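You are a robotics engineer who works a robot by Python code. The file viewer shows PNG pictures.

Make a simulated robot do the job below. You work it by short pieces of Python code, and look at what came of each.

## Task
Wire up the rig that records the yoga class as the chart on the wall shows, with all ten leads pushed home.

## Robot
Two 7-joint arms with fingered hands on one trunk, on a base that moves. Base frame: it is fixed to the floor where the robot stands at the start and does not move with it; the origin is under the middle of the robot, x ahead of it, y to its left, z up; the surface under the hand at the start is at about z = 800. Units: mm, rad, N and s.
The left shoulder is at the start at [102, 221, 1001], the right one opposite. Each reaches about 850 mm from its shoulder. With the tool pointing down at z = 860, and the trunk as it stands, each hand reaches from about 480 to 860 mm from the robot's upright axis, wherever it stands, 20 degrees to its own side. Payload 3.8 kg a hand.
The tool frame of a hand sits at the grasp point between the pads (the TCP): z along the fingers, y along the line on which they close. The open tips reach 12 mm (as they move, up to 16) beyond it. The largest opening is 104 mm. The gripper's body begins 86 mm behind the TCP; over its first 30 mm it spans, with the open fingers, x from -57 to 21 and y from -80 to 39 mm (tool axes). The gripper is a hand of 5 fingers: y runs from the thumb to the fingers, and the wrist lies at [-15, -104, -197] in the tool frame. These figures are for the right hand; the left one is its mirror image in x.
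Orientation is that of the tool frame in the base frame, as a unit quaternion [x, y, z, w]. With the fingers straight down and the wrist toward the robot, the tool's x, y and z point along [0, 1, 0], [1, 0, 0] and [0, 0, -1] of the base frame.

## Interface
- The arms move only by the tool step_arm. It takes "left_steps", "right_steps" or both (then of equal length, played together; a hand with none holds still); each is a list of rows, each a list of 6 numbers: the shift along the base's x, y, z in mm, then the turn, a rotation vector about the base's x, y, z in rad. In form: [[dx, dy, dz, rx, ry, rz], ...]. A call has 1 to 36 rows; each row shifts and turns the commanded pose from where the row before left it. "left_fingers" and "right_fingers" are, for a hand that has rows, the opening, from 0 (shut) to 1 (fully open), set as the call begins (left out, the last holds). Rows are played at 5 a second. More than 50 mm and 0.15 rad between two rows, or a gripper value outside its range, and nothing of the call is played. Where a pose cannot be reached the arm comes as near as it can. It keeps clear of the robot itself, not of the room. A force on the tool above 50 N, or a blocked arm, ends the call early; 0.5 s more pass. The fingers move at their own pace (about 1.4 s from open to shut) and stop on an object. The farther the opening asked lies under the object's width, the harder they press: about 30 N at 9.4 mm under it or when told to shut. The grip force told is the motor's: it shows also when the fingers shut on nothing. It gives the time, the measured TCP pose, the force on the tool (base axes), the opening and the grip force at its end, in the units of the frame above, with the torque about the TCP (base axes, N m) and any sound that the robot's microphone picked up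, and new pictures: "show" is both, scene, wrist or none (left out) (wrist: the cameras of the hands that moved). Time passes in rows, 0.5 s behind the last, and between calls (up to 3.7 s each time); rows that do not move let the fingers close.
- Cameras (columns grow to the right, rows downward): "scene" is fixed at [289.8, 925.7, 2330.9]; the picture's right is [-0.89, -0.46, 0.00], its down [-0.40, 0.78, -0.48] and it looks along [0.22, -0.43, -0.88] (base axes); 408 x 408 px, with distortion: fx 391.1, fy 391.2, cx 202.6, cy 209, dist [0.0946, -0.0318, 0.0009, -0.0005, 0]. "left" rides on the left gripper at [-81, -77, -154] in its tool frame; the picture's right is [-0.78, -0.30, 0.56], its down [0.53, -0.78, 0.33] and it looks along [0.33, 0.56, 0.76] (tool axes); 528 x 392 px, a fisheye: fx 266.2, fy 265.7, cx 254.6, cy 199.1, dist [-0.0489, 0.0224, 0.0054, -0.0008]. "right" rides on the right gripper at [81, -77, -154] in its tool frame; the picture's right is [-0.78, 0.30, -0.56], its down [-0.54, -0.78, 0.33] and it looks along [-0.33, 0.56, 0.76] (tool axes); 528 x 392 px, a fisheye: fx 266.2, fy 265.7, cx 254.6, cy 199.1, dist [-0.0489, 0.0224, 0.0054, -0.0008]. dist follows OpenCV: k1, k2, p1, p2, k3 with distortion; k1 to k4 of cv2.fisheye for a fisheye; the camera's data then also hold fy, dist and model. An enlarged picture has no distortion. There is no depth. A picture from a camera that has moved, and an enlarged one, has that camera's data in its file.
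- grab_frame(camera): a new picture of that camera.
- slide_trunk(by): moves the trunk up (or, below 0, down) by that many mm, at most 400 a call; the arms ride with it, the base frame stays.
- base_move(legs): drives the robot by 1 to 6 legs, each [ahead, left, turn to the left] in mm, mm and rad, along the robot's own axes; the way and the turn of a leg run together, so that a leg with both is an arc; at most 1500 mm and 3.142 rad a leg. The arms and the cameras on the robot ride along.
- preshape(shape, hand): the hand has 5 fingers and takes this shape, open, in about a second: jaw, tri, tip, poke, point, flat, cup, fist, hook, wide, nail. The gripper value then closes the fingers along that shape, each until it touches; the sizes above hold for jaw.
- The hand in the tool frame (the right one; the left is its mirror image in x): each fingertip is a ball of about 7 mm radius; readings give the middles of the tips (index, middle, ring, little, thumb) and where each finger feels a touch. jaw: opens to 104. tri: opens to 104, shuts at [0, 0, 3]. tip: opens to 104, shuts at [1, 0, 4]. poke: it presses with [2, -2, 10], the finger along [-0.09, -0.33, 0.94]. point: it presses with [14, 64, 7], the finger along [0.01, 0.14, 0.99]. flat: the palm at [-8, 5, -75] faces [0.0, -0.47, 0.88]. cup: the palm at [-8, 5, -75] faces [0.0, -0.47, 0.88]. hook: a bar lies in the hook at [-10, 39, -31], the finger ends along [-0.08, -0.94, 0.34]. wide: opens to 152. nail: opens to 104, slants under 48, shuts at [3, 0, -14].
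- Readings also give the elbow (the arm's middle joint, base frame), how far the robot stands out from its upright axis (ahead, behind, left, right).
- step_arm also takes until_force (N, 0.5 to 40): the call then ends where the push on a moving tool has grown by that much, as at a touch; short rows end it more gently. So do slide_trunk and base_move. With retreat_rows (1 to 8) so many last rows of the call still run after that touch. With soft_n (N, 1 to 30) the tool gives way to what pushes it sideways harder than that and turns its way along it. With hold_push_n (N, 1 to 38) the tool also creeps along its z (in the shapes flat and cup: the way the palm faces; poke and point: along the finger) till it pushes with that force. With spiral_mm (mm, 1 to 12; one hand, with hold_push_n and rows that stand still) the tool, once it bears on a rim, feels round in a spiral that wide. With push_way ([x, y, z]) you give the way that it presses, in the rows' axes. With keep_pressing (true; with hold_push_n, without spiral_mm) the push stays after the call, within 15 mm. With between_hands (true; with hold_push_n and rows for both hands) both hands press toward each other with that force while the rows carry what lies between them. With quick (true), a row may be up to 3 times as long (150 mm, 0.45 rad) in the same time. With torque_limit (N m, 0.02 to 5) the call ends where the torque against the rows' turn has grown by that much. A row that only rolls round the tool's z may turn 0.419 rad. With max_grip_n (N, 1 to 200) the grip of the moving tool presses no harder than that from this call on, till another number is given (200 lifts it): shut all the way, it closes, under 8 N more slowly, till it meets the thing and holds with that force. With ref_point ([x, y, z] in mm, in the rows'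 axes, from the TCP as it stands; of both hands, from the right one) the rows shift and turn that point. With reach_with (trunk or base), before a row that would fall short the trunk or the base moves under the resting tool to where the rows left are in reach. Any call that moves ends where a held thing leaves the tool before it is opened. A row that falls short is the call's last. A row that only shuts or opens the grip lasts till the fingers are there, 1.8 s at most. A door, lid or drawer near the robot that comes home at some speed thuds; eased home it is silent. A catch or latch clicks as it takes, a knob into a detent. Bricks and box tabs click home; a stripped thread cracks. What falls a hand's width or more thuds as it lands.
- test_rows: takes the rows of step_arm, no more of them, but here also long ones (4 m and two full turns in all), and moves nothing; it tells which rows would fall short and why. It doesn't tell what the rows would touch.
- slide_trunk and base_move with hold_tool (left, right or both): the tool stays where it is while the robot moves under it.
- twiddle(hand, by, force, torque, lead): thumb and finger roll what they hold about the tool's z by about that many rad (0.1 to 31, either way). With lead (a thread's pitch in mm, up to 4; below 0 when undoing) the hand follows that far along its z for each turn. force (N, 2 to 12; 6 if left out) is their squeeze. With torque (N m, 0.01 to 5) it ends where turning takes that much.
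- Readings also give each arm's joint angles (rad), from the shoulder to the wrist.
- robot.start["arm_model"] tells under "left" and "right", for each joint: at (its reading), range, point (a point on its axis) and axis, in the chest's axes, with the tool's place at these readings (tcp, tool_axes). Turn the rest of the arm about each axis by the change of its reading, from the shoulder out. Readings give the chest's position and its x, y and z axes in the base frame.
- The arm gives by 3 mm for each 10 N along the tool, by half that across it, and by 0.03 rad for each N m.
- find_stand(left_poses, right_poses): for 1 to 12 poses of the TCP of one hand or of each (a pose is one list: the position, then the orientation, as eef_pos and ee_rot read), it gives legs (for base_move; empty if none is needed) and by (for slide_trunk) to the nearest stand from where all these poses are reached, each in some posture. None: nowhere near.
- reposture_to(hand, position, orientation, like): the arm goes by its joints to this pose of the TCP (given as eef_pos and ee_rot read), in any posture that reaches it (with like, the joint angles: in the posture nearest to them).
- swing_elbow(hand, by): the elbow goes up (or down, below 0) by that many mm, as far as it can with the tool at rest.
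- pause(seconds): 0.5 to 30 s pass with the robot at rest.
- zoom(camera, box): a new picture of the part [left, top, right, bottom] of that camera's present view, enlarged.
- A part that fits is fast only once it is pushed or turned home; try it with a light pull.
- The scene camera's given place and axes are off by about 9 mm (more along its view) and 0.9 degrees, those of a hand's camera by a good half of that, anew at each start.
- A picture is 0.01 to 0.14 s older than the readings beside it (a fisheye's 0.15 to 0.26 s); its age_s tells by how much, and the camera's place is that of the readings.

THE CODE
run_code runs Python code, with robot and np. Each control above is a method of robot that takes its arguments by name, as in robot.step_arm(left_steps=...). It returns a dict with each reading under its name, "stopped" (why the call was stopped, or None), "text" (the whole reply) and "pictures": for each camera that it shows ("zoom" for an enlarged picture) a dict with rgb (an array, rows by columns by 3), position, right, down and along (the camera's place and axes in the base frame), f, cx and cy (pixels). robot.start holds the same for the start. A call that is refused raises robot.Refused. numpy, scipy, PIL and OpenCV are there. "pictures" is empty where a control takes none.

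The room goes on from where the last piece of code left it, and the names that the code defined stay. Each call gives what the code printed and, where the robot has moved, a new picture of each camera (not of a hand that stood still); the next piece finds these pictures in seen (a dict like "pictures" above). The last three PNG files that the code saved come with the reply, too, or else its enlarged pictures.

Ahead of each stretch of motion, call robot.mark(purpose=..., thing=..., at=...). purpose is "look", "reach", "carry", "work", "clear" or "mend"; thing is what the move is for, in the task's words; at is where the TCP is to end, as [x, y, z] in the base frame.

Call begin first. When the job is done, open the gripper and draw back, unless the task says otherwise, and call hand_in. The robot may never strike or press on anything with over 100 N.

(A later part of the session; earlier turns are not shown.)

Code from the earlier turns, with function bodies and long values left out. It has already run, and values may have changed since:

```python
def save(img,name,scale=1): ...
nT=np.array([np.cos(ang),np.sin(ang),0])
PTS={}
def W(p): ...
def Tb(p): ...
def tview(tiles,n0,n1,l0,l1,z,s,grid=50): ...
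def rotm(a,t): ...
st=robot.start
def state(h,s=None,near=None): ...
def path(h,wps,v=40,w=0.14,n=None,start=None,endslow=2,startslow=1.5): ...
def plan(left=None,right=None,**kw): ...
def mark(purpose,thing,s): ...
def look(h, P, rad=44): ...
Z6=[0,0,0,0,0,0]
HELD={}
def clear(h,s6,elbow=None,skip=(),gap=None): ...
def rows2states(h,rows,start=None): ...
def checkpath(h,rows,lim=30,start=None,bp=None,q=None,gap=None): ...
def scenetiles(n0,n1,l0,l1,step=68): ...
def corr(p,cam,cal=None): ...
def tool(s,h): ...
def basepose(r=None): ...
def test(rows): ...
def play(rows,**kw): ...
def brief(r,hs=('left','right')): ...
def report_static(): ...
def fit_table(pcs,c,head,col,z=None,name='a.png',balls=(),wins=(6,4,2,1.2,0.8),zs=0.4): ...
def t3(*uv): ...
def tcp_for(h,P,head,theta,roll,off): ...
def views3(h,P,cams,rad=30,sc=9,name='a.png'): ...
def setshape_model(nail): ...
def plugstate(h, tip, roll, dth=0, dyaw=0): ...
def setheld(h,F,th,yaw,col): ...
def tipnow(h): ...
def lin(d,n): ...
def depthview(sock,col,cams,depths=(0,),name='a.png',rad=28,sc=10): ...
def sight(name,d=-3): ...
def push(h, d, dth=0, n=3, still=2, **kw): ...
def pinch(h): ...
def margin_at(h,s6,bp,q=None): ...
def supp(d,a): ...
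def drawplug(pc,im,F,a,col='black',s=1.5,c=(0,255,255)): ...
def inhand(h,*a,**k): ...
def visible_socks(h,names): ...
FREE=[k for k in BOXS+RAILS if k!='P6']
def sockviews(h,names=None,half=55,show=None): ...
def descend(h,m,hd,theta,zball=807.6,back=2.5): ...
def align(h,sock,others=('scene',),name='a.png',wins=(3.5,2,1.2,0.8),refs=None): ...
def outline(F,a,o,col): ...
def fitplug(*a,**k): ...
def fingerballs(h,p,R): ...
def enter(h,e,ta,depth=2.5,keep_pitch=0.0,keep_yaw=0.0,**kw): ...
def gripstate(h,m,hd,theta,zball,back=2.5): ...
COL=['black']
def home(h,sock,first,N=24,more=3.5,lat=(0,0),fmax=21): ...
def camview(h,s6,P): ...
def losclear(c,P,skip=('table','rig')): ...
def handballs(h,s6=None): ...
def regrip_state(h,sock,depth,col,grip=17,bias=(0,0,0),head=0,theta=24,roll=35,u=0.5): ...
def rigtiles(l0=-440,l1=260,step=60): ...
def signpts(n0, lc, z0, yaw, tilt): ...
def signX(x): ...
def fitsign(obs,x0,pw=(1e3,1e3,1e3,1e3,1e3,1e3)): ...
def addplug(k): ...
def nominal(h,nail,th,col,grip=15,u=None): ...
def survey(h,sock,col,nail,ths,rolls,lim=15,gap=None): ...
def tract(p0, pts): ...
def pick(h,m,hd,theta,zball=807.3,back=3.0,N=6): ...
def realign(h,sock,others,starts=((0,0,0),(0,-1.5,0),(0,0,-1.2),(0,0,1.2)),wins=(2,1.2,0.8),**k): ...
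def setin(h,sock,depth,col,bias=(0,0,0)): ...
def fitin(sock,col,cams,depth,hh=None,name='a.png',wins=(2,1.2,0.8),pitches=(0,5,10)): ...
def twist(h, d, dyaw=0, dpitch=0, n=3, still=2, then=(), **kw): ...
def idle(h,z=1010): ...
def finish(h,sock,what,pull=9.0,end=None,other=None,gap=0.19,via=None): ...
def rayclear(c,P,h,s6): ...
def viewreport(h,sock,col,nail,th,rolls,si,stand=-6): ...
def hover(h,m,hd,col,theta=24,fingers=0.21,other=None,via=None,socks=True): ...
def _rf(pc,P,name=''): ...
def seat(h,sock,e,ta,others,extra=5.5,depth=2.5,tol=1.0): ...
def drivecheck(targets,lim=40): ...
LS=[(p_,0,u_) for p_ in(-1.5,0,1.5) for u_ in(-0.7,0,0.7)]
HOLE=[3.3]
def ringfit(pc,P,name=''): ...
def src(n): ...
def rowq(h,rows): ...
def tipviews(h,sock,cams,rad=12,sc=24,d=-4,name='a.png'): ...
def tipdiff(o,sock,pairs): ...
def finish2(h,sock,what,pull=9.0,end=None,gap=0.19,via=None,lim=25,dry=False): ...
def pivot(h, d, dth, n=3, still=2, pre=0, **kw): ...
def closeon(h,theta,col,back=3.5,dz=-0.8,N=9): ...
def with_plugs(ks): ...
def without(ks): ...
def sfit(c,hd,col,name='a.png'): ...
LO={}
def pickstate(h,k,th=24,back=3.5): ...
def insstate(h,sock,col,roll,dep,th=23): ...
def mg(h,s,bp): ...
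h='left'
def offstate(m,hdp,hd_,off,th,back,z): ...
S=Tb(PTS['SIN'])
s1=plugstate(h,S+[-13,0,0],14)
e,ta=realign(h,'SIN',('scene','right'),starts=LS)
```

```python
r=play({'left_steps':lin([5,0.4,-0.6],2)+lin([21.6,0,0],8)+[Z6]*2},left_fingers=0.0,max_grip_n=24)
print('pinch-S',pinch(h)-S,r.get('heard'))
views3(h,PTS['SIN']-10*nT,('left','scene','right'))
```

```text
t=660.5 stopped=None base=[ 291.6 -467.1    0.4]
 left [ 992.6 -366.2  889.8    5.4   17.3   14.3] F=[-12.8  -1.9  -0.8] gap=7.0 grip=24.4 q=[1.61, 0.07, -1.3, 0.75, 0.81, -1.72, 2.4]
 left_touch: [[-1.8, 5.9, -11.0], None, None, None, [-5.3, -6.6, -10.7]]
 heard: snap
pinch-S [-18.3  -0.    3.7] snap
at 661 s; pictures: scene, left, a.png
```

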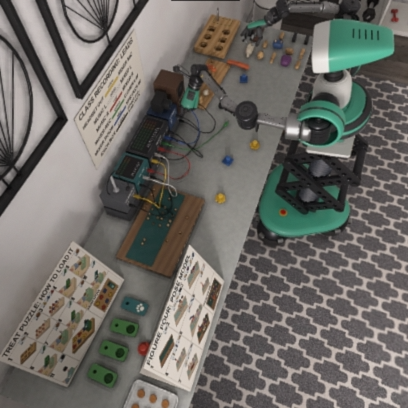

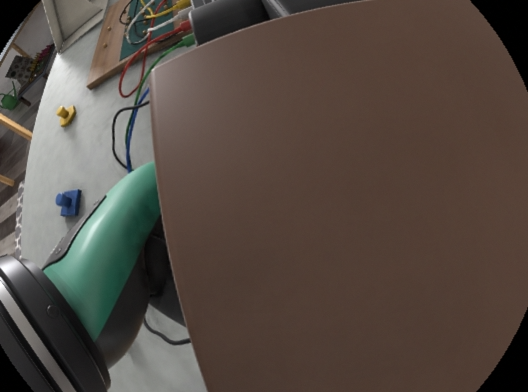

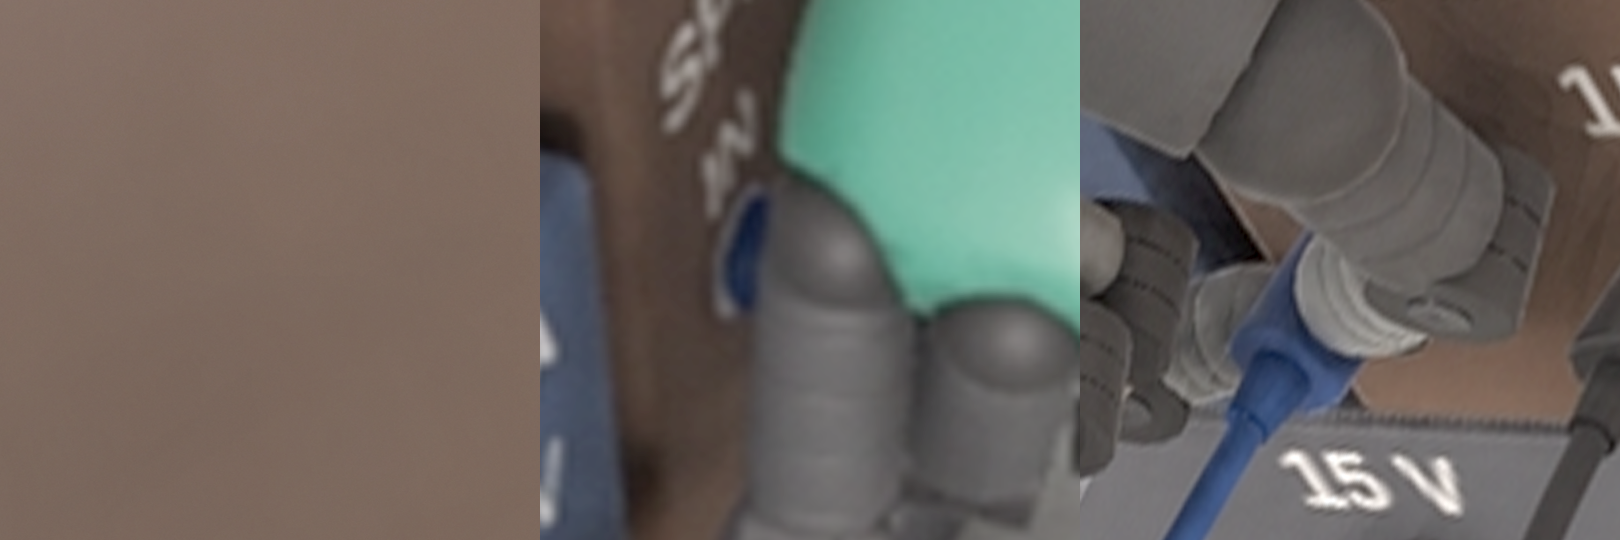

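```python
print(state('left'),state('right'))
print(LO)
```

```text
[ 992.6 -366.2  889.8    5.4   17.3   14.3] [ 783.3 -746.7 1014.4   78.6   24.     0.1]
{'KB': (array([ 588.9, -242.1,  806.3]), np.float64(-89.39543384902257)), 'KA': (array([565.5, 169.8, 806.3]), np.float64(93.57439593618122)), 'BL': (array([534.7, 263.5, 806.3]), np.float64(80.21728187097608)), 'BR': (array([ 642.2, -143.8,  806.3]), np.float64(157.1537243729274)), 'GR': (array([ 781.1, -413.9,  806.3]), np.float64(-106.8507646801433)), 'GL': (array([ 542.6, -303.8,  806.3]), np.float64(93.43990806672653))}
at 661 s; pictures: none, as the robot has not moved
```

```python
tiles=scenetiles(560,1020,-620,-60)
im=tview(tiles,560,1020,-620,-60,803,2.0)
save(im,'b.png')
m,hd=sfit((781,-414),-107,'green')
print(basepose(), FREE)
```

```text
fit score [14] sd [0.27, 0.42, 0.47] ang [0.8, 1.1] offs [-0.  0.]
plug centre [ 781.3 -413.3  806.3] heading -106.8 pitch -0.0
[ 291.6 -467.1    0.4] ['CIN', 'SIN']
at 661 s; pictures: b.png, a.png
```

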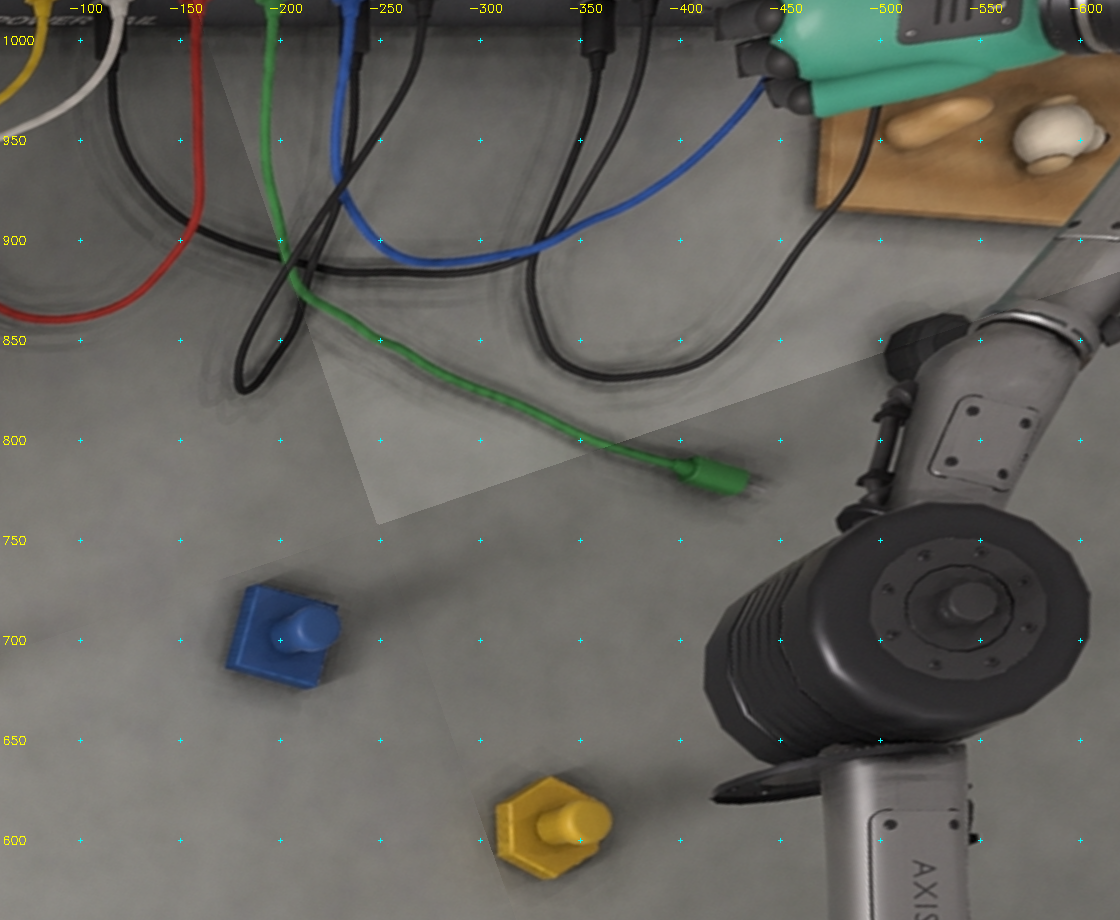

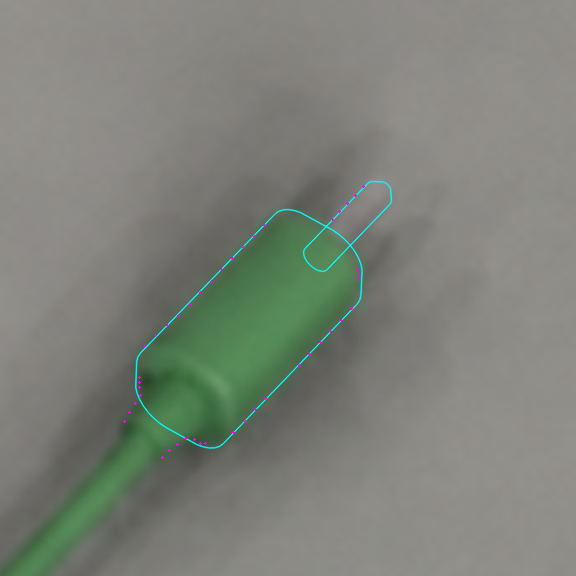

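```python
h='left'
LO['GR']=(m,hd)
sh=gripstate(h,m,hd,24,838); print(sh)
sp_=pickstate(h,'GR'); print(sp_, {k:v for k,v in clear(h,sp_,gap=25).items() if v[0]<40})
bp=basepose()
print('pick margin',margin_at(h,sp_,bp))
print('ins margin',margin_at(h,insstate(h,'CIN','green',14,13.4),bp))
via=[np.array([850,-395,915,-45,22,6.]), sh+[8,2,35,10,0,0]]
rows=finish2(h,'SIN','blue plug in speaker IN',pull=8,gap=0.16,end=sh,via=via,dry=True,lim=40)
print(np.array(rows2states(h,rows['left_steps'])).round(0))
print(st['left_finger_gap'],st['left_fingertips'])
```

```text
[ 782.  -414.5  823.7 -106.8   24.     0. ]
[ 782.2 -413.5  793.  -106.8   24.     0. ] {'table': (0.4, 'tip')}
pick margin (0.51, [1.74, 0.91, -1.99, 2.01, 0.88, -0.52, 1.33], [556.0, -32.0, 1095.0])
ins margin (0.51, [1.77, 0.48, -1.69, 1.15, 1.1, -1.49, 2.46], [629.0, -138.0, 1113.0])
left rows 18 joint margin 0.12 {'table': (31.1, 'tip', 18), 'rig': (6.8, 'tIP', 1), 'speaker': (6.8, 'tIP', 1), 'cam': (21.7, 'iDIP', 1), 'pS15': (2.0, 'tIP', 1), 'pC9': (4.7, 'iPIP', 1)}
test [18] ['every row is in reach']
[[ 993. -366.  890.    5.   17.   14.]
 [ 988. -363.  901.    5.   17.   14.]
 [ 971. -357.  936.    2.   17.   14.]
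 [ 954. -353.  964.   -6.   18.   13.]
 [ 936. -352.  973.  -13.   18.   12.]
 [ 913. -359.  964.  -21.   19.   10.]
 [ 889. -372.  948.  -29.   20.    9.]
 [ 868. -386.  930.  -37.   21.    7.]
 [ 851. -395.  916.  -45.   22.    6.]
 [ 839. -399.  906.  -52.   22.    5.]
 [ 828. -402.  899.  -60.   23.    4.]
 [ 819. -405.  893.  -68.   23.    3.]
 [ 810. -407.  886.  -76.   24.    1.]
 [ 802. -409.  878.  -83.   24.    1.]
 [ 795. -411.  868.  -91.   24.    0.]
 [ 788. -413.  853.  -99.   24.   -0.]
 [ 783. -414.  831. -105.   24.   -0.]
 [ 782. -414.  824. -107.   24.   -0.]]
7.0 [[-3.3, 9.7, -13.7], [8.1, -1.2, -58.1], [25.6, -4.2, -65.3], [36.9, -6.1, -70.1], [-2.6, -11.9, -16.3]]
at 661 s; pictures: scene
```

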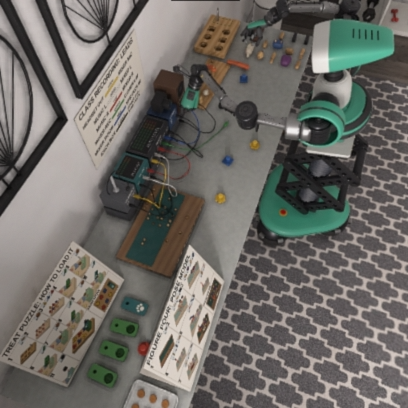

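```python
s_before=state(h)
finish2(h,'SIN','blue plug in speaker IN',pull=8,gap=0.16,end=sh,via=via)
pc=look(h,W(m),44); p,R=tool(st,h); COL[0]='green'
m2,hd2=fit_table([corr(pc,h)],m[:2],hd,'green',balls=fingerballs(h,p,R))
views3('left',PTS['SIN']-15*nT,('scene','right'),rad=70,sc=4,name='b.png')
```

```text
t=661.6 stopped=None base=[ 291.9 -467.1    0.4]
 left [ 991.1 -365.8  888.7    5.1   17.3   14.3] F=[ 3.2 -2.   1.2] gap=6.7 grip=23.9 q=[1.6, 0.1, -1.3, 0.8, 0.8, -1.74, 2.41]
 left_touch: [[-2.4, 4.3, -11.6], None, None, None, [-5.2, -7.7, -11.1]]
left rows 18 joint margin 0.11 {'rig': (8.4, 'tIP', 1), 'speaker': (8.4, 'tIP', 1), 'cam': (22.7, 'iDIP', 1), 'pS15': (1.2, 'tIP', 1), 'pC9': (3.4, 'iPIP', 1)}
test [18] ['every row is in reach']
t=667.0 stopped=None base=[ 291.7 -467.1    0.4]
 left [ 780.5 -412.7  824.8 -106.2   23.8   -0.4] F=[-0.1  0.1  0.3] gap=16.5 grip=0.0 q=[1.38, 0.98, -1.52, 2.06, 0.93, -0.74, 1.11]
fit score [36] sd [0.17, 0.1, 0.4] ang [0.4, 0.9] offs [-0. -0.]
plug centre [ 780.3 -413.4  806.5] heading -107.1 pitch 1.0
at 667 s; pictures: scene, left, a.png, b.png
```

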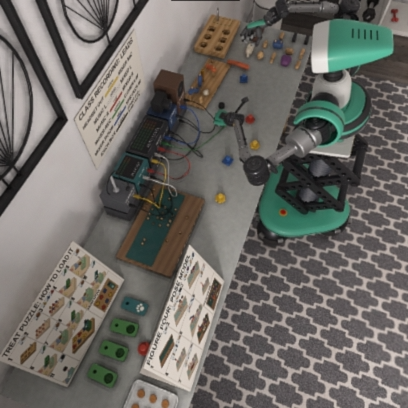

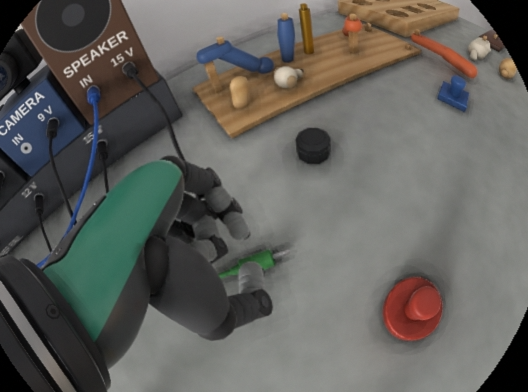

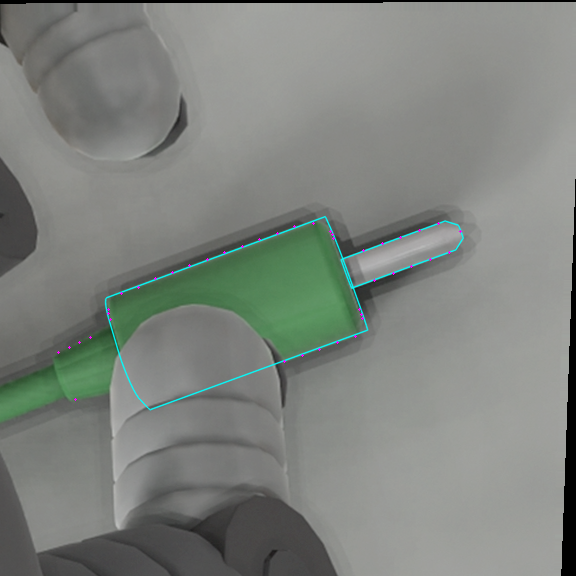

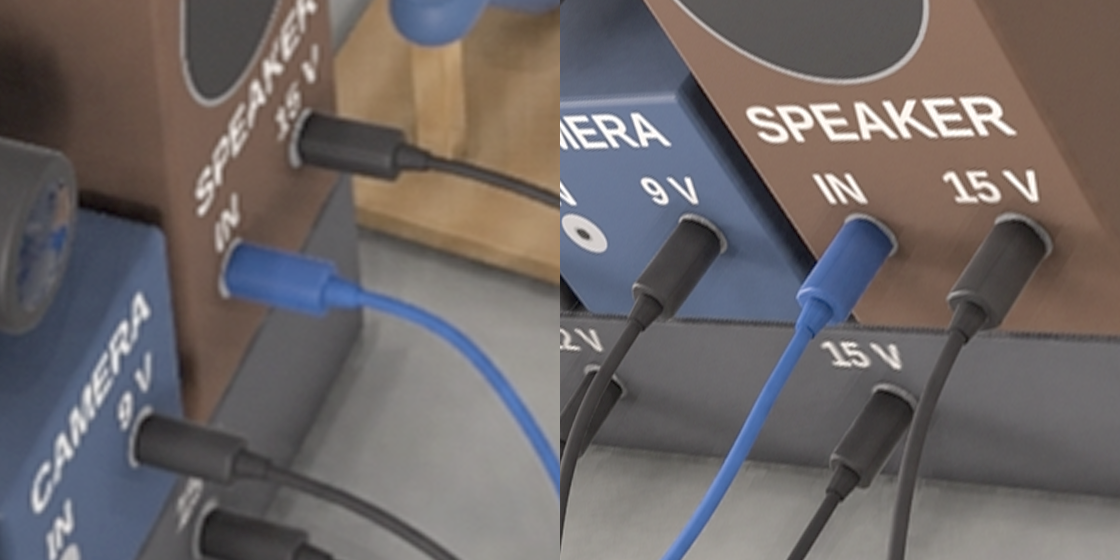

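```python
def descend(h,m,hd,theta,zball=807.6,back=2.5):
    s=gripstate(h,m,hd,theta,zball,back); rows=path(h,[s+[0,0,22,0,0,0],s+[0,0,4,0,0,0]],v=18,startslow=1,endslow=1)+lin([0,0,-4],2)+[Z6]*2
    r=play({h+'_steps':rows},**{h+'_fingers':0.21}); print('pinch',pinch(h),'want',m); return r
mark('reach','green plug',gripstate(h,m2,hd2,24,807.8,3.5))
ok=pick(h,m2,hd2,24,zball=807.8,N=9,back=3.5); print(ok)
_=inhand(h,'green',('scene',))
print(HELD[h])
```

```text
t=668.8 stopped=None base=[ 291.7 -467.1    0.4]
 left [ 780.1 -413.6  793.8 -107.    24.2    0.2] F=[ 0.2 -0.8  2.1] gap=22.0 grip=0.1 q=[1.32, 0.96, -1.53, 2.0, 0.91, -0.68, 1.09]
 left_touch: [[3.1, 21.1, -8.6], None, None, None, [0.7, -21.3, -6.9]]
pinch [ 781.  -410.4  808.3] want [ 780.3 -413.4  806.5]
t=669.9 stopped=None base=[ 291.7 -467.1    0.4]
 left [ 780.7 -414.4  793.9 -107.    24.2    0.2] F=[-0.1 -0.2  2.5] gap=10.3 grip=4.8 q=[1.32, 0.96, -1.53, 2.0, 0.91, -0.68, 1.09]
 left_touch: [[-1.3, 7.6, -12.1], None, None, None, [-2.1, -7.6, -14.9]]
tips [-2.8, 10.1, -14.3] [-2.5, -13.4, -16.0] pinch [ 780.3 -410.3  808.8]
True
fit score [37, 37, 37, 37] sd [0.27, 0.14, 0.62] ang [0.8, 1.9] offs [ 0.   0.  -0.4 -0.4]
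t 669.9 front in tool [-17.6  -3.   -8.9] theta 23.2 yaw -3.1 grip from front 16.3 axis off pinch [-0.  -0.5 -0.1] tip [ 769.8 -437.2  808.1] axis [-0.344, -0.939, 0.017]
{'F': array([-17.6,  -3. ,  -8.9]), 'a': array([-0.9, -0.1,  0.4]), 'col': 'green'}
at 670 s; pictures: scene, left, a.png
```

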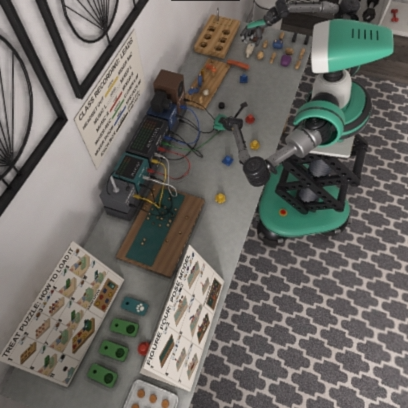

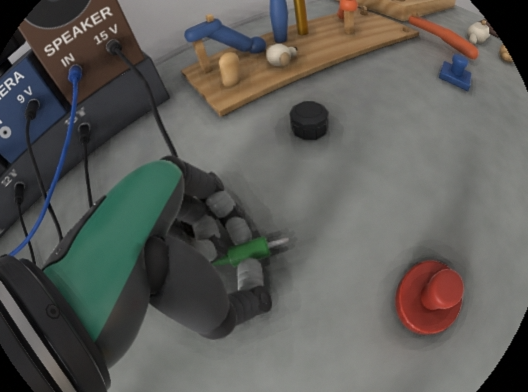

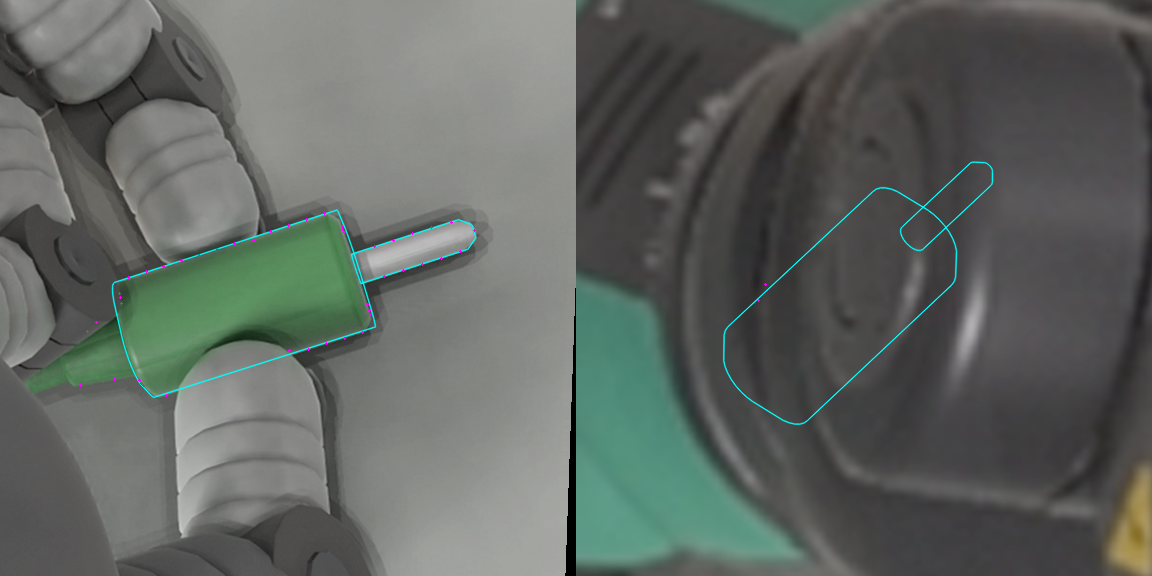

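```python
S=Tb(PTS['CIN']); print(S); HOLE[0]=2.2
setshape_model(True)
for ro in (8,11,14,17,20):
    s2=plugstate(h,S+[13.4,0,0],ro); print(ro,s2.round(1),{k:v for k,v in clear(h,s2).items() if v[0]<15})
sA=plugstate(h,S+[-11,0,0],14); print(sA)
s0=state(h)
wps=[s0+[0,0,25,0,0,0], np.array([800,-385,880,-85,24,3.]), np.array([870,-310,935,-35,23.5,9.]), sA+[-40,-3,25,-6,0,-1], sA+[-12,0,3,0,0,0], sA]
rows=plan(left=wps); rows={k:v+[Z6]*2 for k,v in rows.items()}
checkpath(h,rows['left_steps'],lim=30); test(rows)
print(np.array(rows2states(h,rows['left_steps'])).round(0))
viewreport(h,'CIN','green',True,23,(14,),state('right'))
```

```text
[1008.9 -255.6  901.1]
8 [ 996.  -255.3  885.9    3.1   22.8    8. ] {'rig': (6.7, 'tIP'), 'cam': (12.7, 'tIP'), 'pC9': (-0.4, 'tIP'), 'pX12': (5.9, 'iPIP')}
11 [ 996.  -256.1  885.9    3.1   22.6   11. ] {'rig': (6.7, 'tIP'), 'cam': (12.7, 'tIP'), 'pC9': (0.6, 'tIP'), 'pX12': (3.3, 'iPIP')}
14 [ 996.  -256.9  885.9    3.1   22.4   14. ] {'rig': (6.7, 'tIP'), 'cam': (12.7, 'tIP'), 'pC9': (1.8, 'tIP'), 'pX12': (0.8, 'iPIP')}
17 [ 996.  -257.7  886.     3.2   22.3   17. ] {'rig': (6.7, 'tIP'), 'cam': (12.7, 'tIP'), 'pC9': (3.3, 'tIP'), 'pX12': (-1.8, 'iPIP')}
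20 [ 996.  -258.5  886.1    3.2   22.1   20. ] {'rig': (6.7, 'tIP'), 'cam': (12.7, 'tIP'), 'pC9': (4.8, 'tIP'), 'pX12': (-4.3, 'iPIP')}
[ 971.6 -256.9  885.9    3.1   22.4   14. ]
left rows 19 joint margin 0.20 {'table': (14.5, 'tip', 1), 'pC9': (2.5, 'tIP', 17), 'pX12': (7.5, 'iPIP', 17)}
test [19] ['every row is in reach']
[[ 781. -414.  807. -107.   24.    0.]
 [ 784. -409.  844. -103.   24.    1.]
 [ 790. -399.  862.  -95.   24.    2.]
 [ 798. -388.  876.  -87.   24.    3.]
 [ 806. -377.  889.  -80.   24.    4.]
 [ 816. -366.  902.  -72.   24.    5.]
 [ 826. -354.  913.  -64.   24.    6.]
 [ 837. -342.  923.  -56.   24.    6.]
 [ 849. -330.  930.  -48.   24.    7.]
 [ 862. -318.  934.  -40.   24.    8.]
 [ 874. -306.  935.  -32.   23.    9.]
 [ 887. -292.  932.  -24.   23.   10.]
 [ 900. -277.  927.  -16.   23.   11.]
 [ 916. -265.  919.   -8.   23.   12.]
 [ 939. -259.  905.   -1.   22.   13.]
 [ 962. -257.  888.    3.   22.   14.]
 [ 972. -257.  886.    3.   22.   14.]
 [ 972. -257.  886.    3.   22.   14.]
 [ 972. -257.  886.    3.   22.   14.]]
idle cam [ 713. -719. 1188.] D 615 uv [ 23. 112.] own-hand gap 99 angle -58 los 18 | scene angle 38
 roll 14 own angle -11 ahead -16 scene tip/base [12.5, 0.4] idle tip/base [1.2, -4.9] {'pC9': (2.8, 'tIP'), 'pX12': (3.0, 'iPIP')}
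at 670 s; pictures: scene
```

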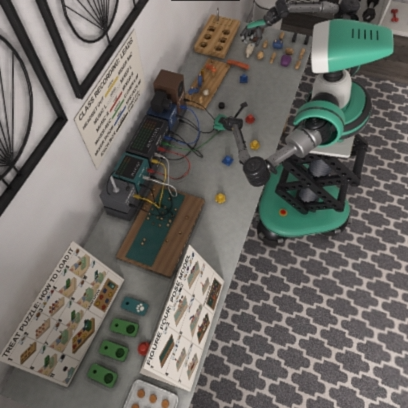

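```python
sA=plugstate(h,S+[-11,0,0],13)
wps=[s0+[0,0,25,0,0,0], np.array([800,-385,880,-85,24,3.]), np.array([870,-310,935,-35,23.5,9.]), sA+[-40,-3,25,-6,0,-1], sA+[-12,0,3,0,0,0], sA]
rows=plan(left=wps,endslow=3); rows={k:v+[Z6]*2 for k,v in rows.items()}
checkpath(h,rows['left_steps'],lim=30)
if test(rows):
    mark('carry','green plug to camera IN',sA); r=play(rows)
    out=align(h,'CIN',('scene','right')); print(out[:2] if isinstance(out,tuple) else out)
```

```text
left rows 20 joint margin 0.19 {'table': (14.1, 'tip', 1), 'pC9': (2.1, 'tIP', 18), 'pX12': (8.0, 'iPIP', 18)}
test [20] ['every row is in reach']
t=674.3 stopped=None base=[ 291.7 -467.1    0.4]
 left [ 970.3 -256.8  884.3    2.8   22.5   12.9] F=[ 0.1 -0.  -0.6] gap=8.7 grip=4.0 q=[1.54, 0.51, -1.34, 1.27, 0.81, -1.7, 2.47]
 left_touch: [[-3.4, 5.1, -12.9], None, None, None, [-2.7, -7.5, -14.2]]
fit score [55, 55, 55, 55] sd [0.11, 0.11, 0.26] ang [0.2, 0.6] offs [-0.   0.   0.1  0.2  0.1 -0.1]
rings [('left', 0.75, [-0.3, 0.3, 0.0]), ('scene', 0.96, [-1.7, -0.6, -0.3]), ('right', 0.95, [1.1, -0.6, 0.1])]
tip - socket [-11.3   1.7  -2.4] yaw 1.5 pitch 3.8 | theta in hand 19.1 grip from front 15.9 off pinch [0.6 1.1 1.9] | by readings [-12.1   1.4  -2.4]
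(array([-11.3,   1.7,  -2.4]), array([1. , 0. , 0.1]))
at 674 s; pictures: scene, left, a.png
```

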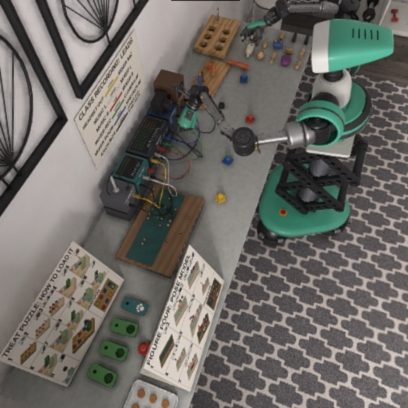

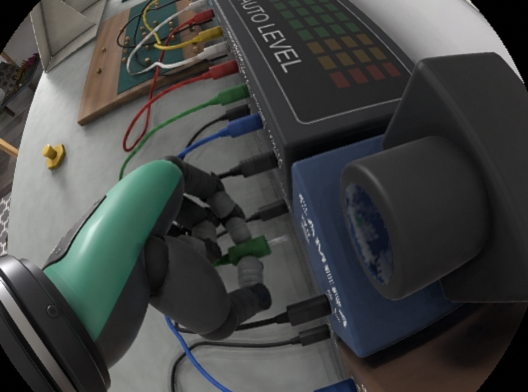

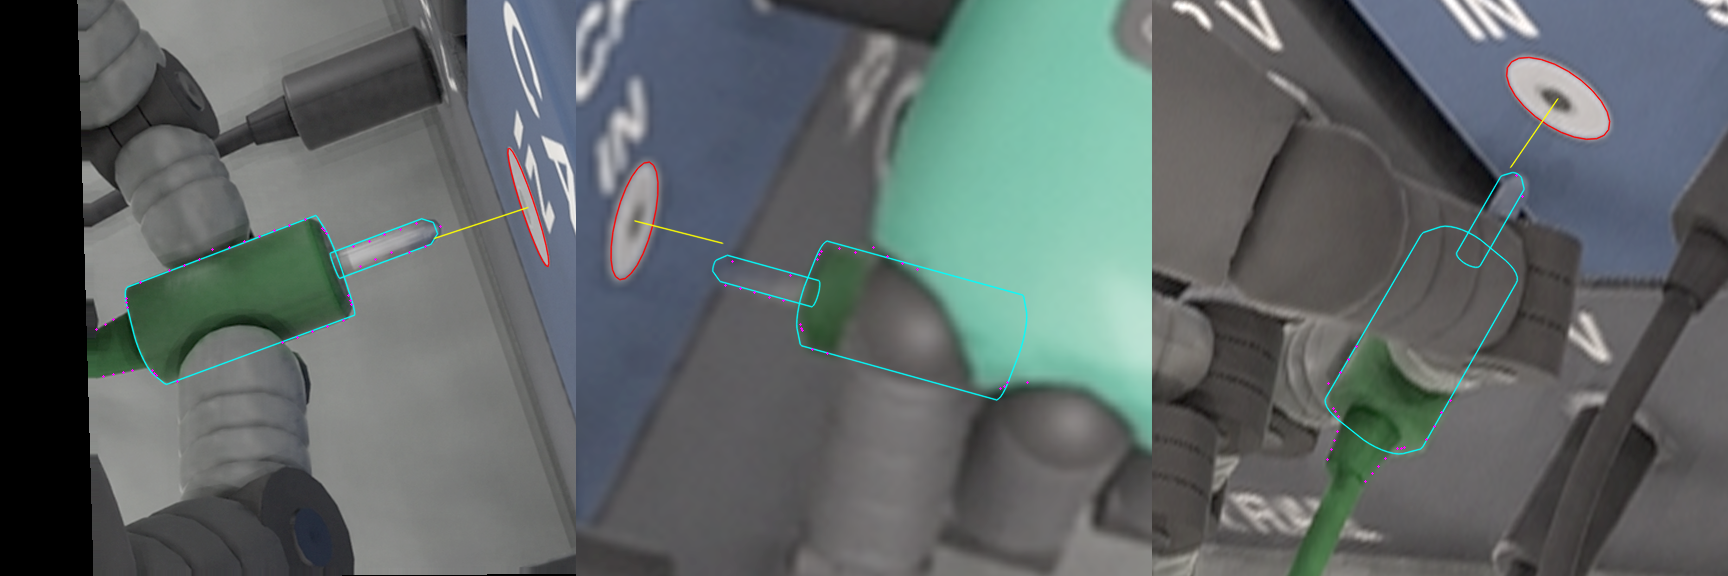

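```python
e,ta=out[:2]
mark('work','green plug into camera IN',state(h)+[24,-1.7,2.4,0,0,0])
r=enter(h,e*[1,.9,.9],ta,-2.3,keep_pitch=2,keep_yaw=0.5)
out=realign(h,'CIN',('scene','right'))
o=tipviews(h,'CIN',('left','scene','right'),name='b.png')
```

```text
t=675.6 stopped=None base=[ 291.7 -467.1    0.4]
 left [ 979.8 -256.8  887.6    2.2   20.8   12.8] F=[-0.5  0.2 -0.1] gap=8.1 grip=4.0 q=[1.56, 0.47, -1.34, 1.18, 0.83, -1.69, 2.4]
 left_touch: [[-2.5, 5.1, -13.0], None, None, None, [-2.5, -7.8, -14.1]]
fit score [53, 53, 53, 53] sd [0.2, 0.25, 0.31] ang [0.3, 0.9] offs [-0.1  0.1  0.   0.1  0.1 -0.1]
rings [('left', 0.61, [-0.3, 0.3, 0.0]), ('scene', 0.93, [-1.7, -0.5, -0.3]), ('right', 0.84, [1.0, -0.5, 0.2])]
tip - socket [-1.8 -0.7 -0.8] yaw -0.3 pitch 1.9 | theta in hand 19.5 grip from front 16.5 off pinch [0.7 0.3 2.1] | by readings [-2.5  0.   0. ]
at 676 s; pictures: scene, left, a.png, b.png
```

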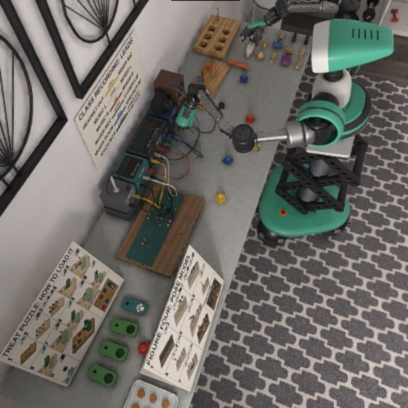

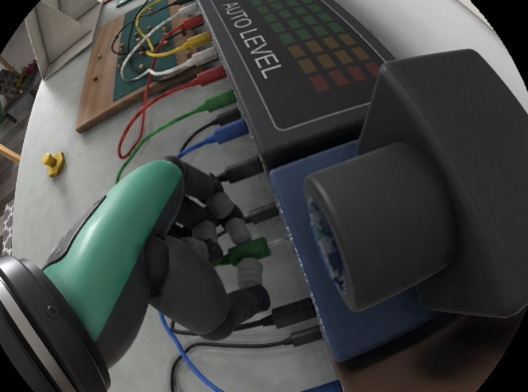

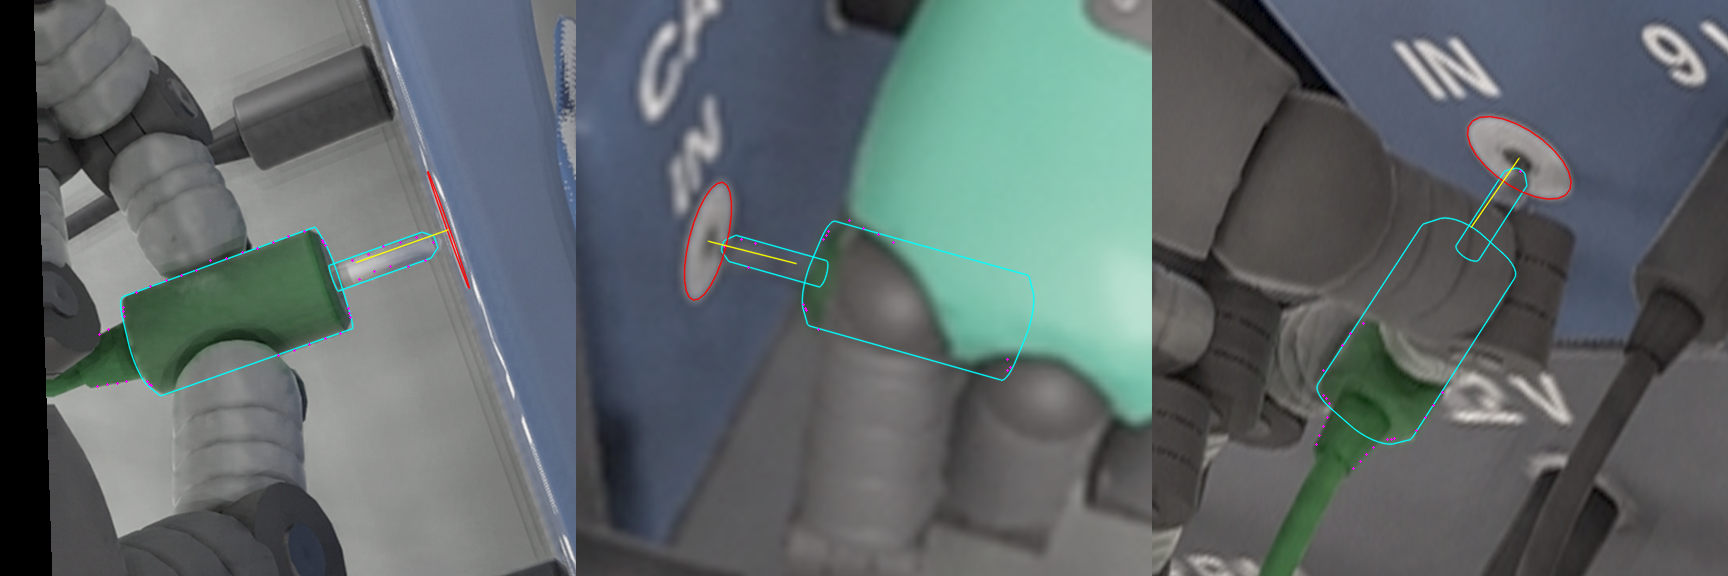

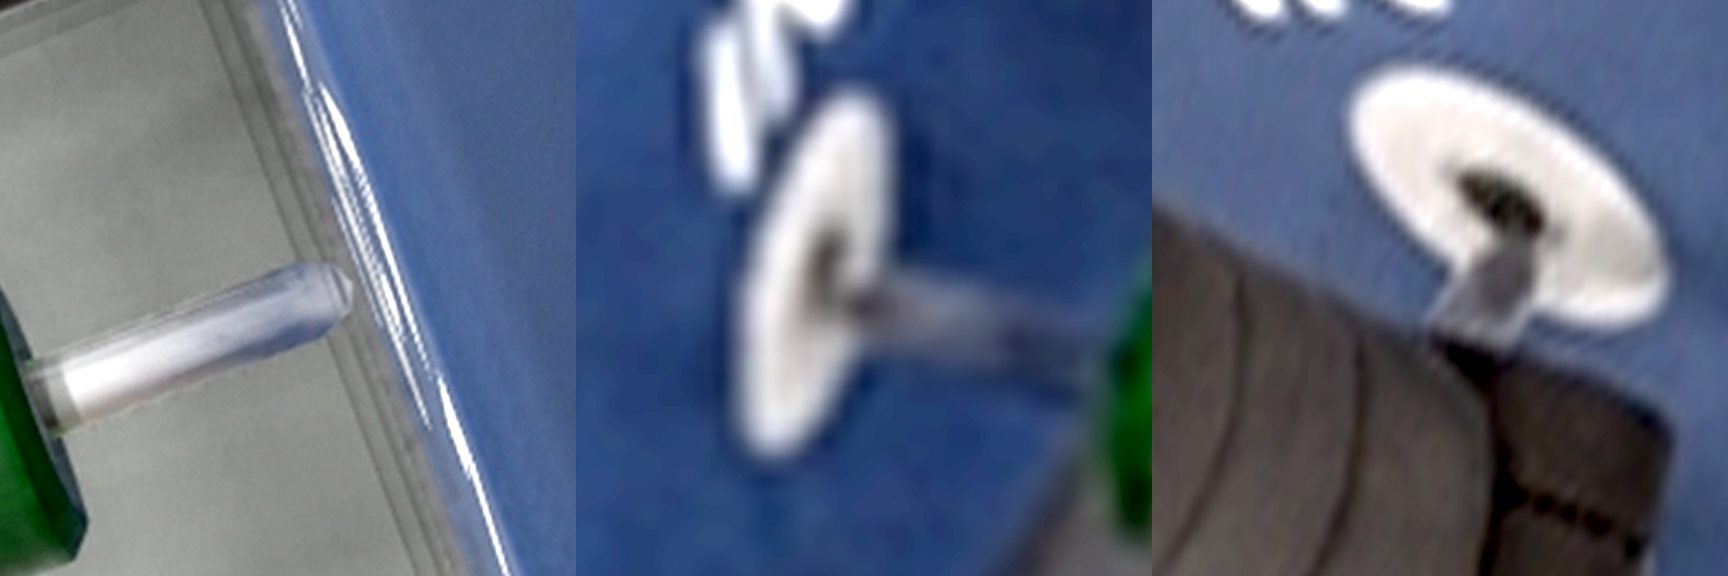

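```python
d=tipdiff(o,'CIN',[(None,None),((240,274),(264,300)),((356,198),(370,237))])
d=tipdiff(o,'CIN',[((372,268),(354,288)),((240,274),(264,300)),((356,198),(370,237))])
```

```text
tip - socket [-0.8 -0.2 -1.6] res [-0. -0. -0.  0.]
tip - socket [-0.9 -0.2 -1.5] res [ 0.1 -0.   0.  -0.  -0.   0.1]
at 676 s; pictures: none, as the robot has not moved
```

```python
r=play({h+'_steps':[list(W([0,0.4,1.15]))+[0,0,0]]+lin([2.8,0,0],2)+[Z6]*2})
print(r[h+'_mean force'])
o=tipviews(h,'CIN',('left','scene','right'),name='b.png')
```

```text
t=676.8 stopped=None base=[ 291.7 -467.1    0.4]
 left [ 982.5 -255.4  888.7    2.3   20.8   12.8] F=[0.1 0.2 0. ] gap=8.2 grip=4.0 q=[1.56, 0.47, -1.34, 1.17, 0.82, -1.69, 2.39]
 left_touch: [[-3.3, 4.4, -12.2], None, None, None, [-2.8, -8.1, -14.0]]
[0.11, 0.25, 0.03]
at 677 s; pictures: scene, b.png
```

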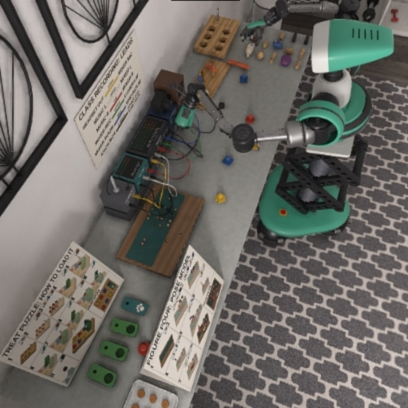

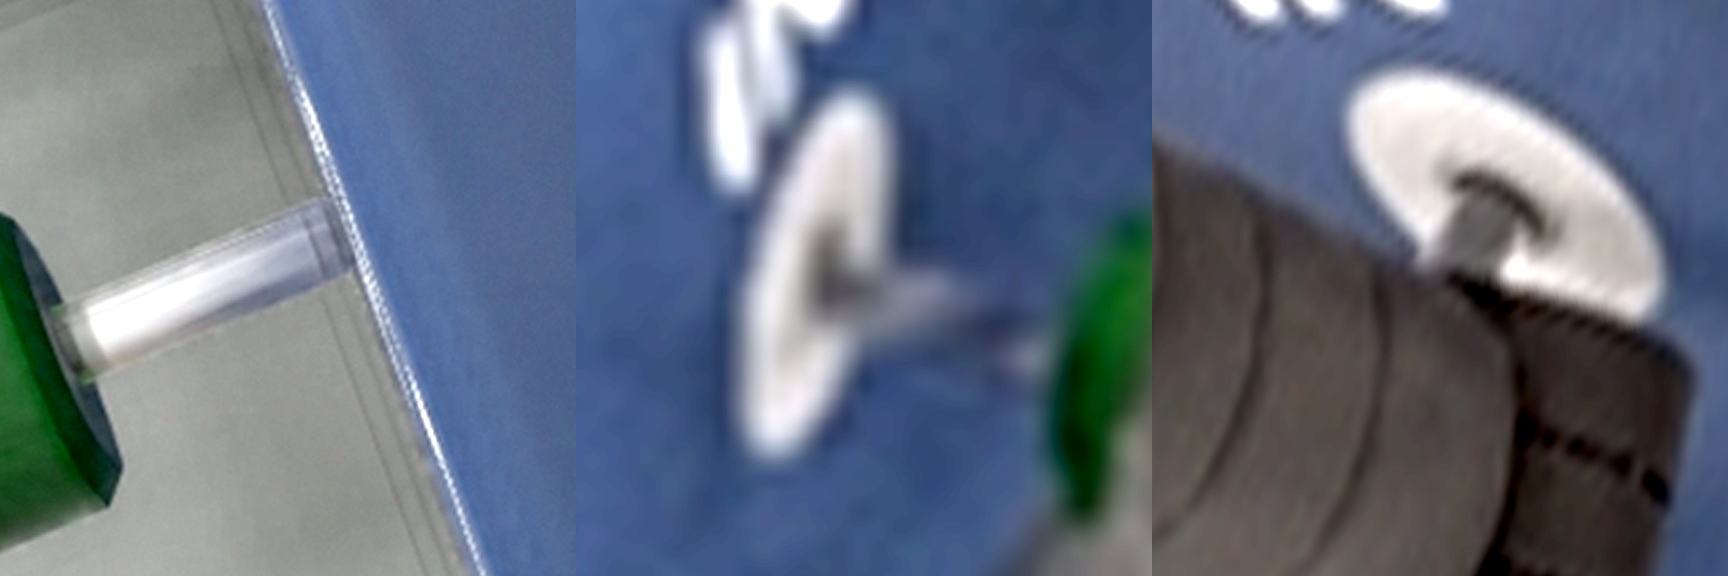

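```python
snap=home(h,'CIN',17.7,N=24,lat=(-0.5,0))
o=tipviews(h,'CIN',('left','scene','right'),rad=24,sc=12,name='b.png')
```

```text
t=678.7 stopped=None base=[ 291.7 -467.1    0.4]
 left [ 996.7 -257.1  890.4    2.3   20.8   12.8] F=[-9.2 -0.5 -0.7] gap=6.8 grip=24.1 q=[1.57, 0.41, -1.34, 1.06, 0.81, -1.66, 2.35]
 left_touch: [[-2.8, 4.8, -12.0], None, None, None, [-3.0, -6.8, -13.1]]
 heard: snap
pinch-S [-15.6   0.6   4. ] snap True
at 679 s; pictures: scene, left, b.png
```

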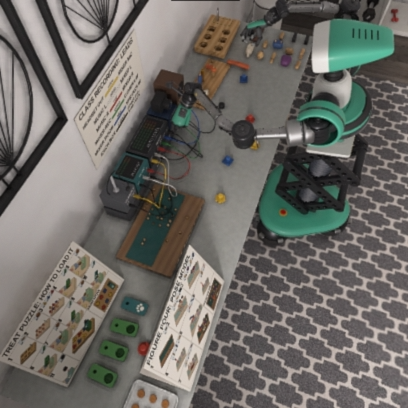

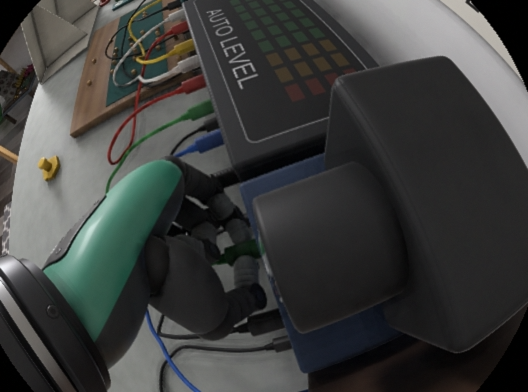

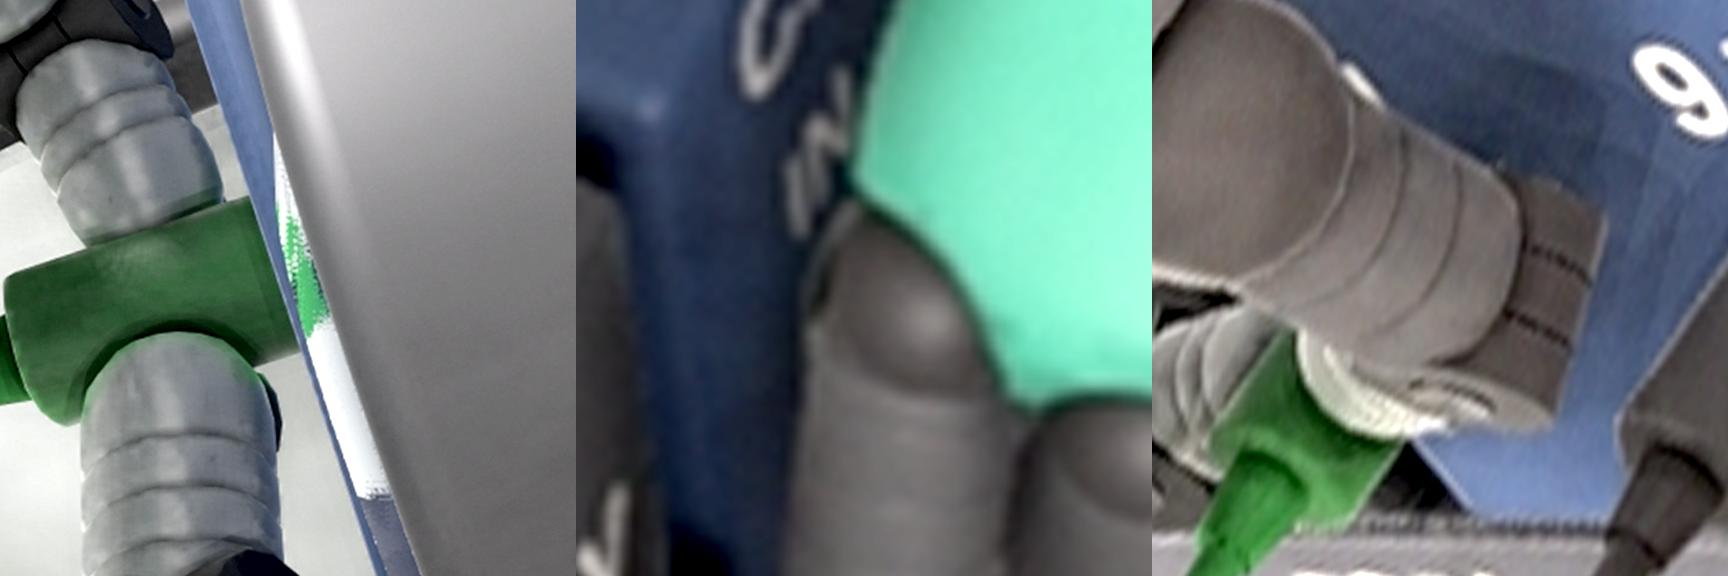

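```python
def sideg(h,x,s_=232,inn=36,th=80,pre=6):
    # TCP state for a pinch on the sign's side edge; x=(n0,lc,z0,yaw,tipforward,bank) of its front edge
    sg=1 if h=='left' else -1
    Rs=rotm([0,0,1],np.radians(x[3]))@rotm([0,1,0],np.radians(-x[4]))
    P=Rs@np.array([0.494*s_,sg*(210-inn),1.5+0.869*s_])+np.array(x[:3])
    return np.r_[P,-sg*90+x[3],th,29.6-x[4]-pre]
def backpose(nb,zb,phi,lc=-218,yaw=0):
    # sign pose from its foot's rear edge (nb,zb), leaning back by phi
    return np.array([nb-192*np.cos(np.radians(phi)),lc,zb+192*np.sin(np.radians(phi)),yaw,-phi,0])
cases={'park':(np.array([512,590,800,0,0,0.]),(100,590)),'lift':(np.array([512,590,900,0,0,0.]),(100,590)),'tilt':(backpose(795,801,32),(290,-218)),'mid':(backpose(880,801,18),(290,-218)),'home':(backpose(955,800,0),(290,-218))}
for th in (60,75,90):
    for k,(x,bp_) in cases.items():
        print(th,k,sideg('left',x,th=th).round(0),[margin_at(hh,sideg(hh,x,th=th),np.array([bp_[0],bp_[1],0.])) for hh in ('left',)])
```

```text
60 park [ 627.  764. 1003.  -90.   60.   24.] [(0.66, [1.87, 1.32, -1.67, 1.86, 2.17, -0.81, 0.88], [269.0, 1086.0, 1120.0])]
60 lift [ 627.  764. 1103.  -90.   60.   24.] [(0.72, [1.88, 1.27, -1.39, 1.79, 2.14, -1.05, 1.06], [281.0, 1081.0, 1130.0])]
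60 tilt [ 837.  -44. 1014.  -90.   60.   56.] [(0.6, [1.65, 1.0, -1.31, 1.41, 2.18, -1.41, 1.2], [538.0, 233.0, 1099.0])]
60 mid [ 869.  -44. 1018.  -90.   60.   42.] [(0.73, [1.66, 1.01, -1.32, 1.41, 2.13, -1.24, 1.05], [538.0, 234.0, 1101.0])]
60 home [ 878.  -44. 1003.  -90.   60.   24.] [(0.93, [1.33, 1.06, -0.98, 1.58, 1.93, -1.04, 0.92], [513.0, 246.0, 1059.0])]
75 park [ 627.  764. 1003.  -90.   75.   24.] [(0.61, [1.05, 1.36, -0.89, 1.91, 2.21, -0.7, 0.88], [244.0, 1092.0, 1071.0])]
75 lift [ 627.  764. 1103.  -90.   75.   24.] [(0.62, [1.55, 1.37, -1.15, 1.89, 2.24, -0.83, 1.07], [253.0, 1092.0, 1106.0])]
75 tilt [ 837.  -44. 1014.  -90.   75.   56.] [(0.74, [1.22, 1.08, -0.85, 1.6, 2.07, -1.27, 1.41], [503.0, 250.0, 1049.0])]
75 mid [ 869.  -44. 1018.  -90.   75.   42.] [(0.83, [1.12, 1.0, -0.7, 1.57, 1.94, -1.18, 1.24], [510.0, 239.0, 1027.0])]
75 home [ 878.  -44. 1003.  -90.   75.   24.] [(0.86, [0.92, 1.02, -0.57, 1.65, 1.91, -0.95, 0.97], [489.0, 243.0, 1004.0])]
90 park [ 627.  764. 1003.  -90.   90.   24.] [(0.56, [0.42, 1.24, -0.31, 1.96, 2.25, -0.58, 0.87], [220.0, 1085.0, 1018.0])]
90 lift [ 627.  764. 1103.  -90.   90.   24.] [(0.53, [0.86, 1.39, -0.55, 1.99, 2.32, -0.61, 1.07], [230.0, 1096.0, 1074.0])]
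90 tilt [ 837.  -44. 1014.  -90.   90.   56.] [(0.73, [1.02, 1.22, -0.76, 1.78, 2.13, -0.96, 1.53], [461.0, 270.0, 1047.0])]
90 mid [ 869.  -44. 1018.  -90.   90.   42.] [(0.8, [0.92, 1.11, -0.62, 1.71, 2.05, -0.88, 1.32], [474.0, 256.0, 1018.0])]
90 home [ 878.  -44. 1003.  -90.   90.   24.] [(0.8, [0.65, 0.95, -0.35, 1.71, 1.97, -0.8, 0.98], [464.0, 234.0, 964.0])]
at 679 s; pictures: none, as the robot has not moved
```

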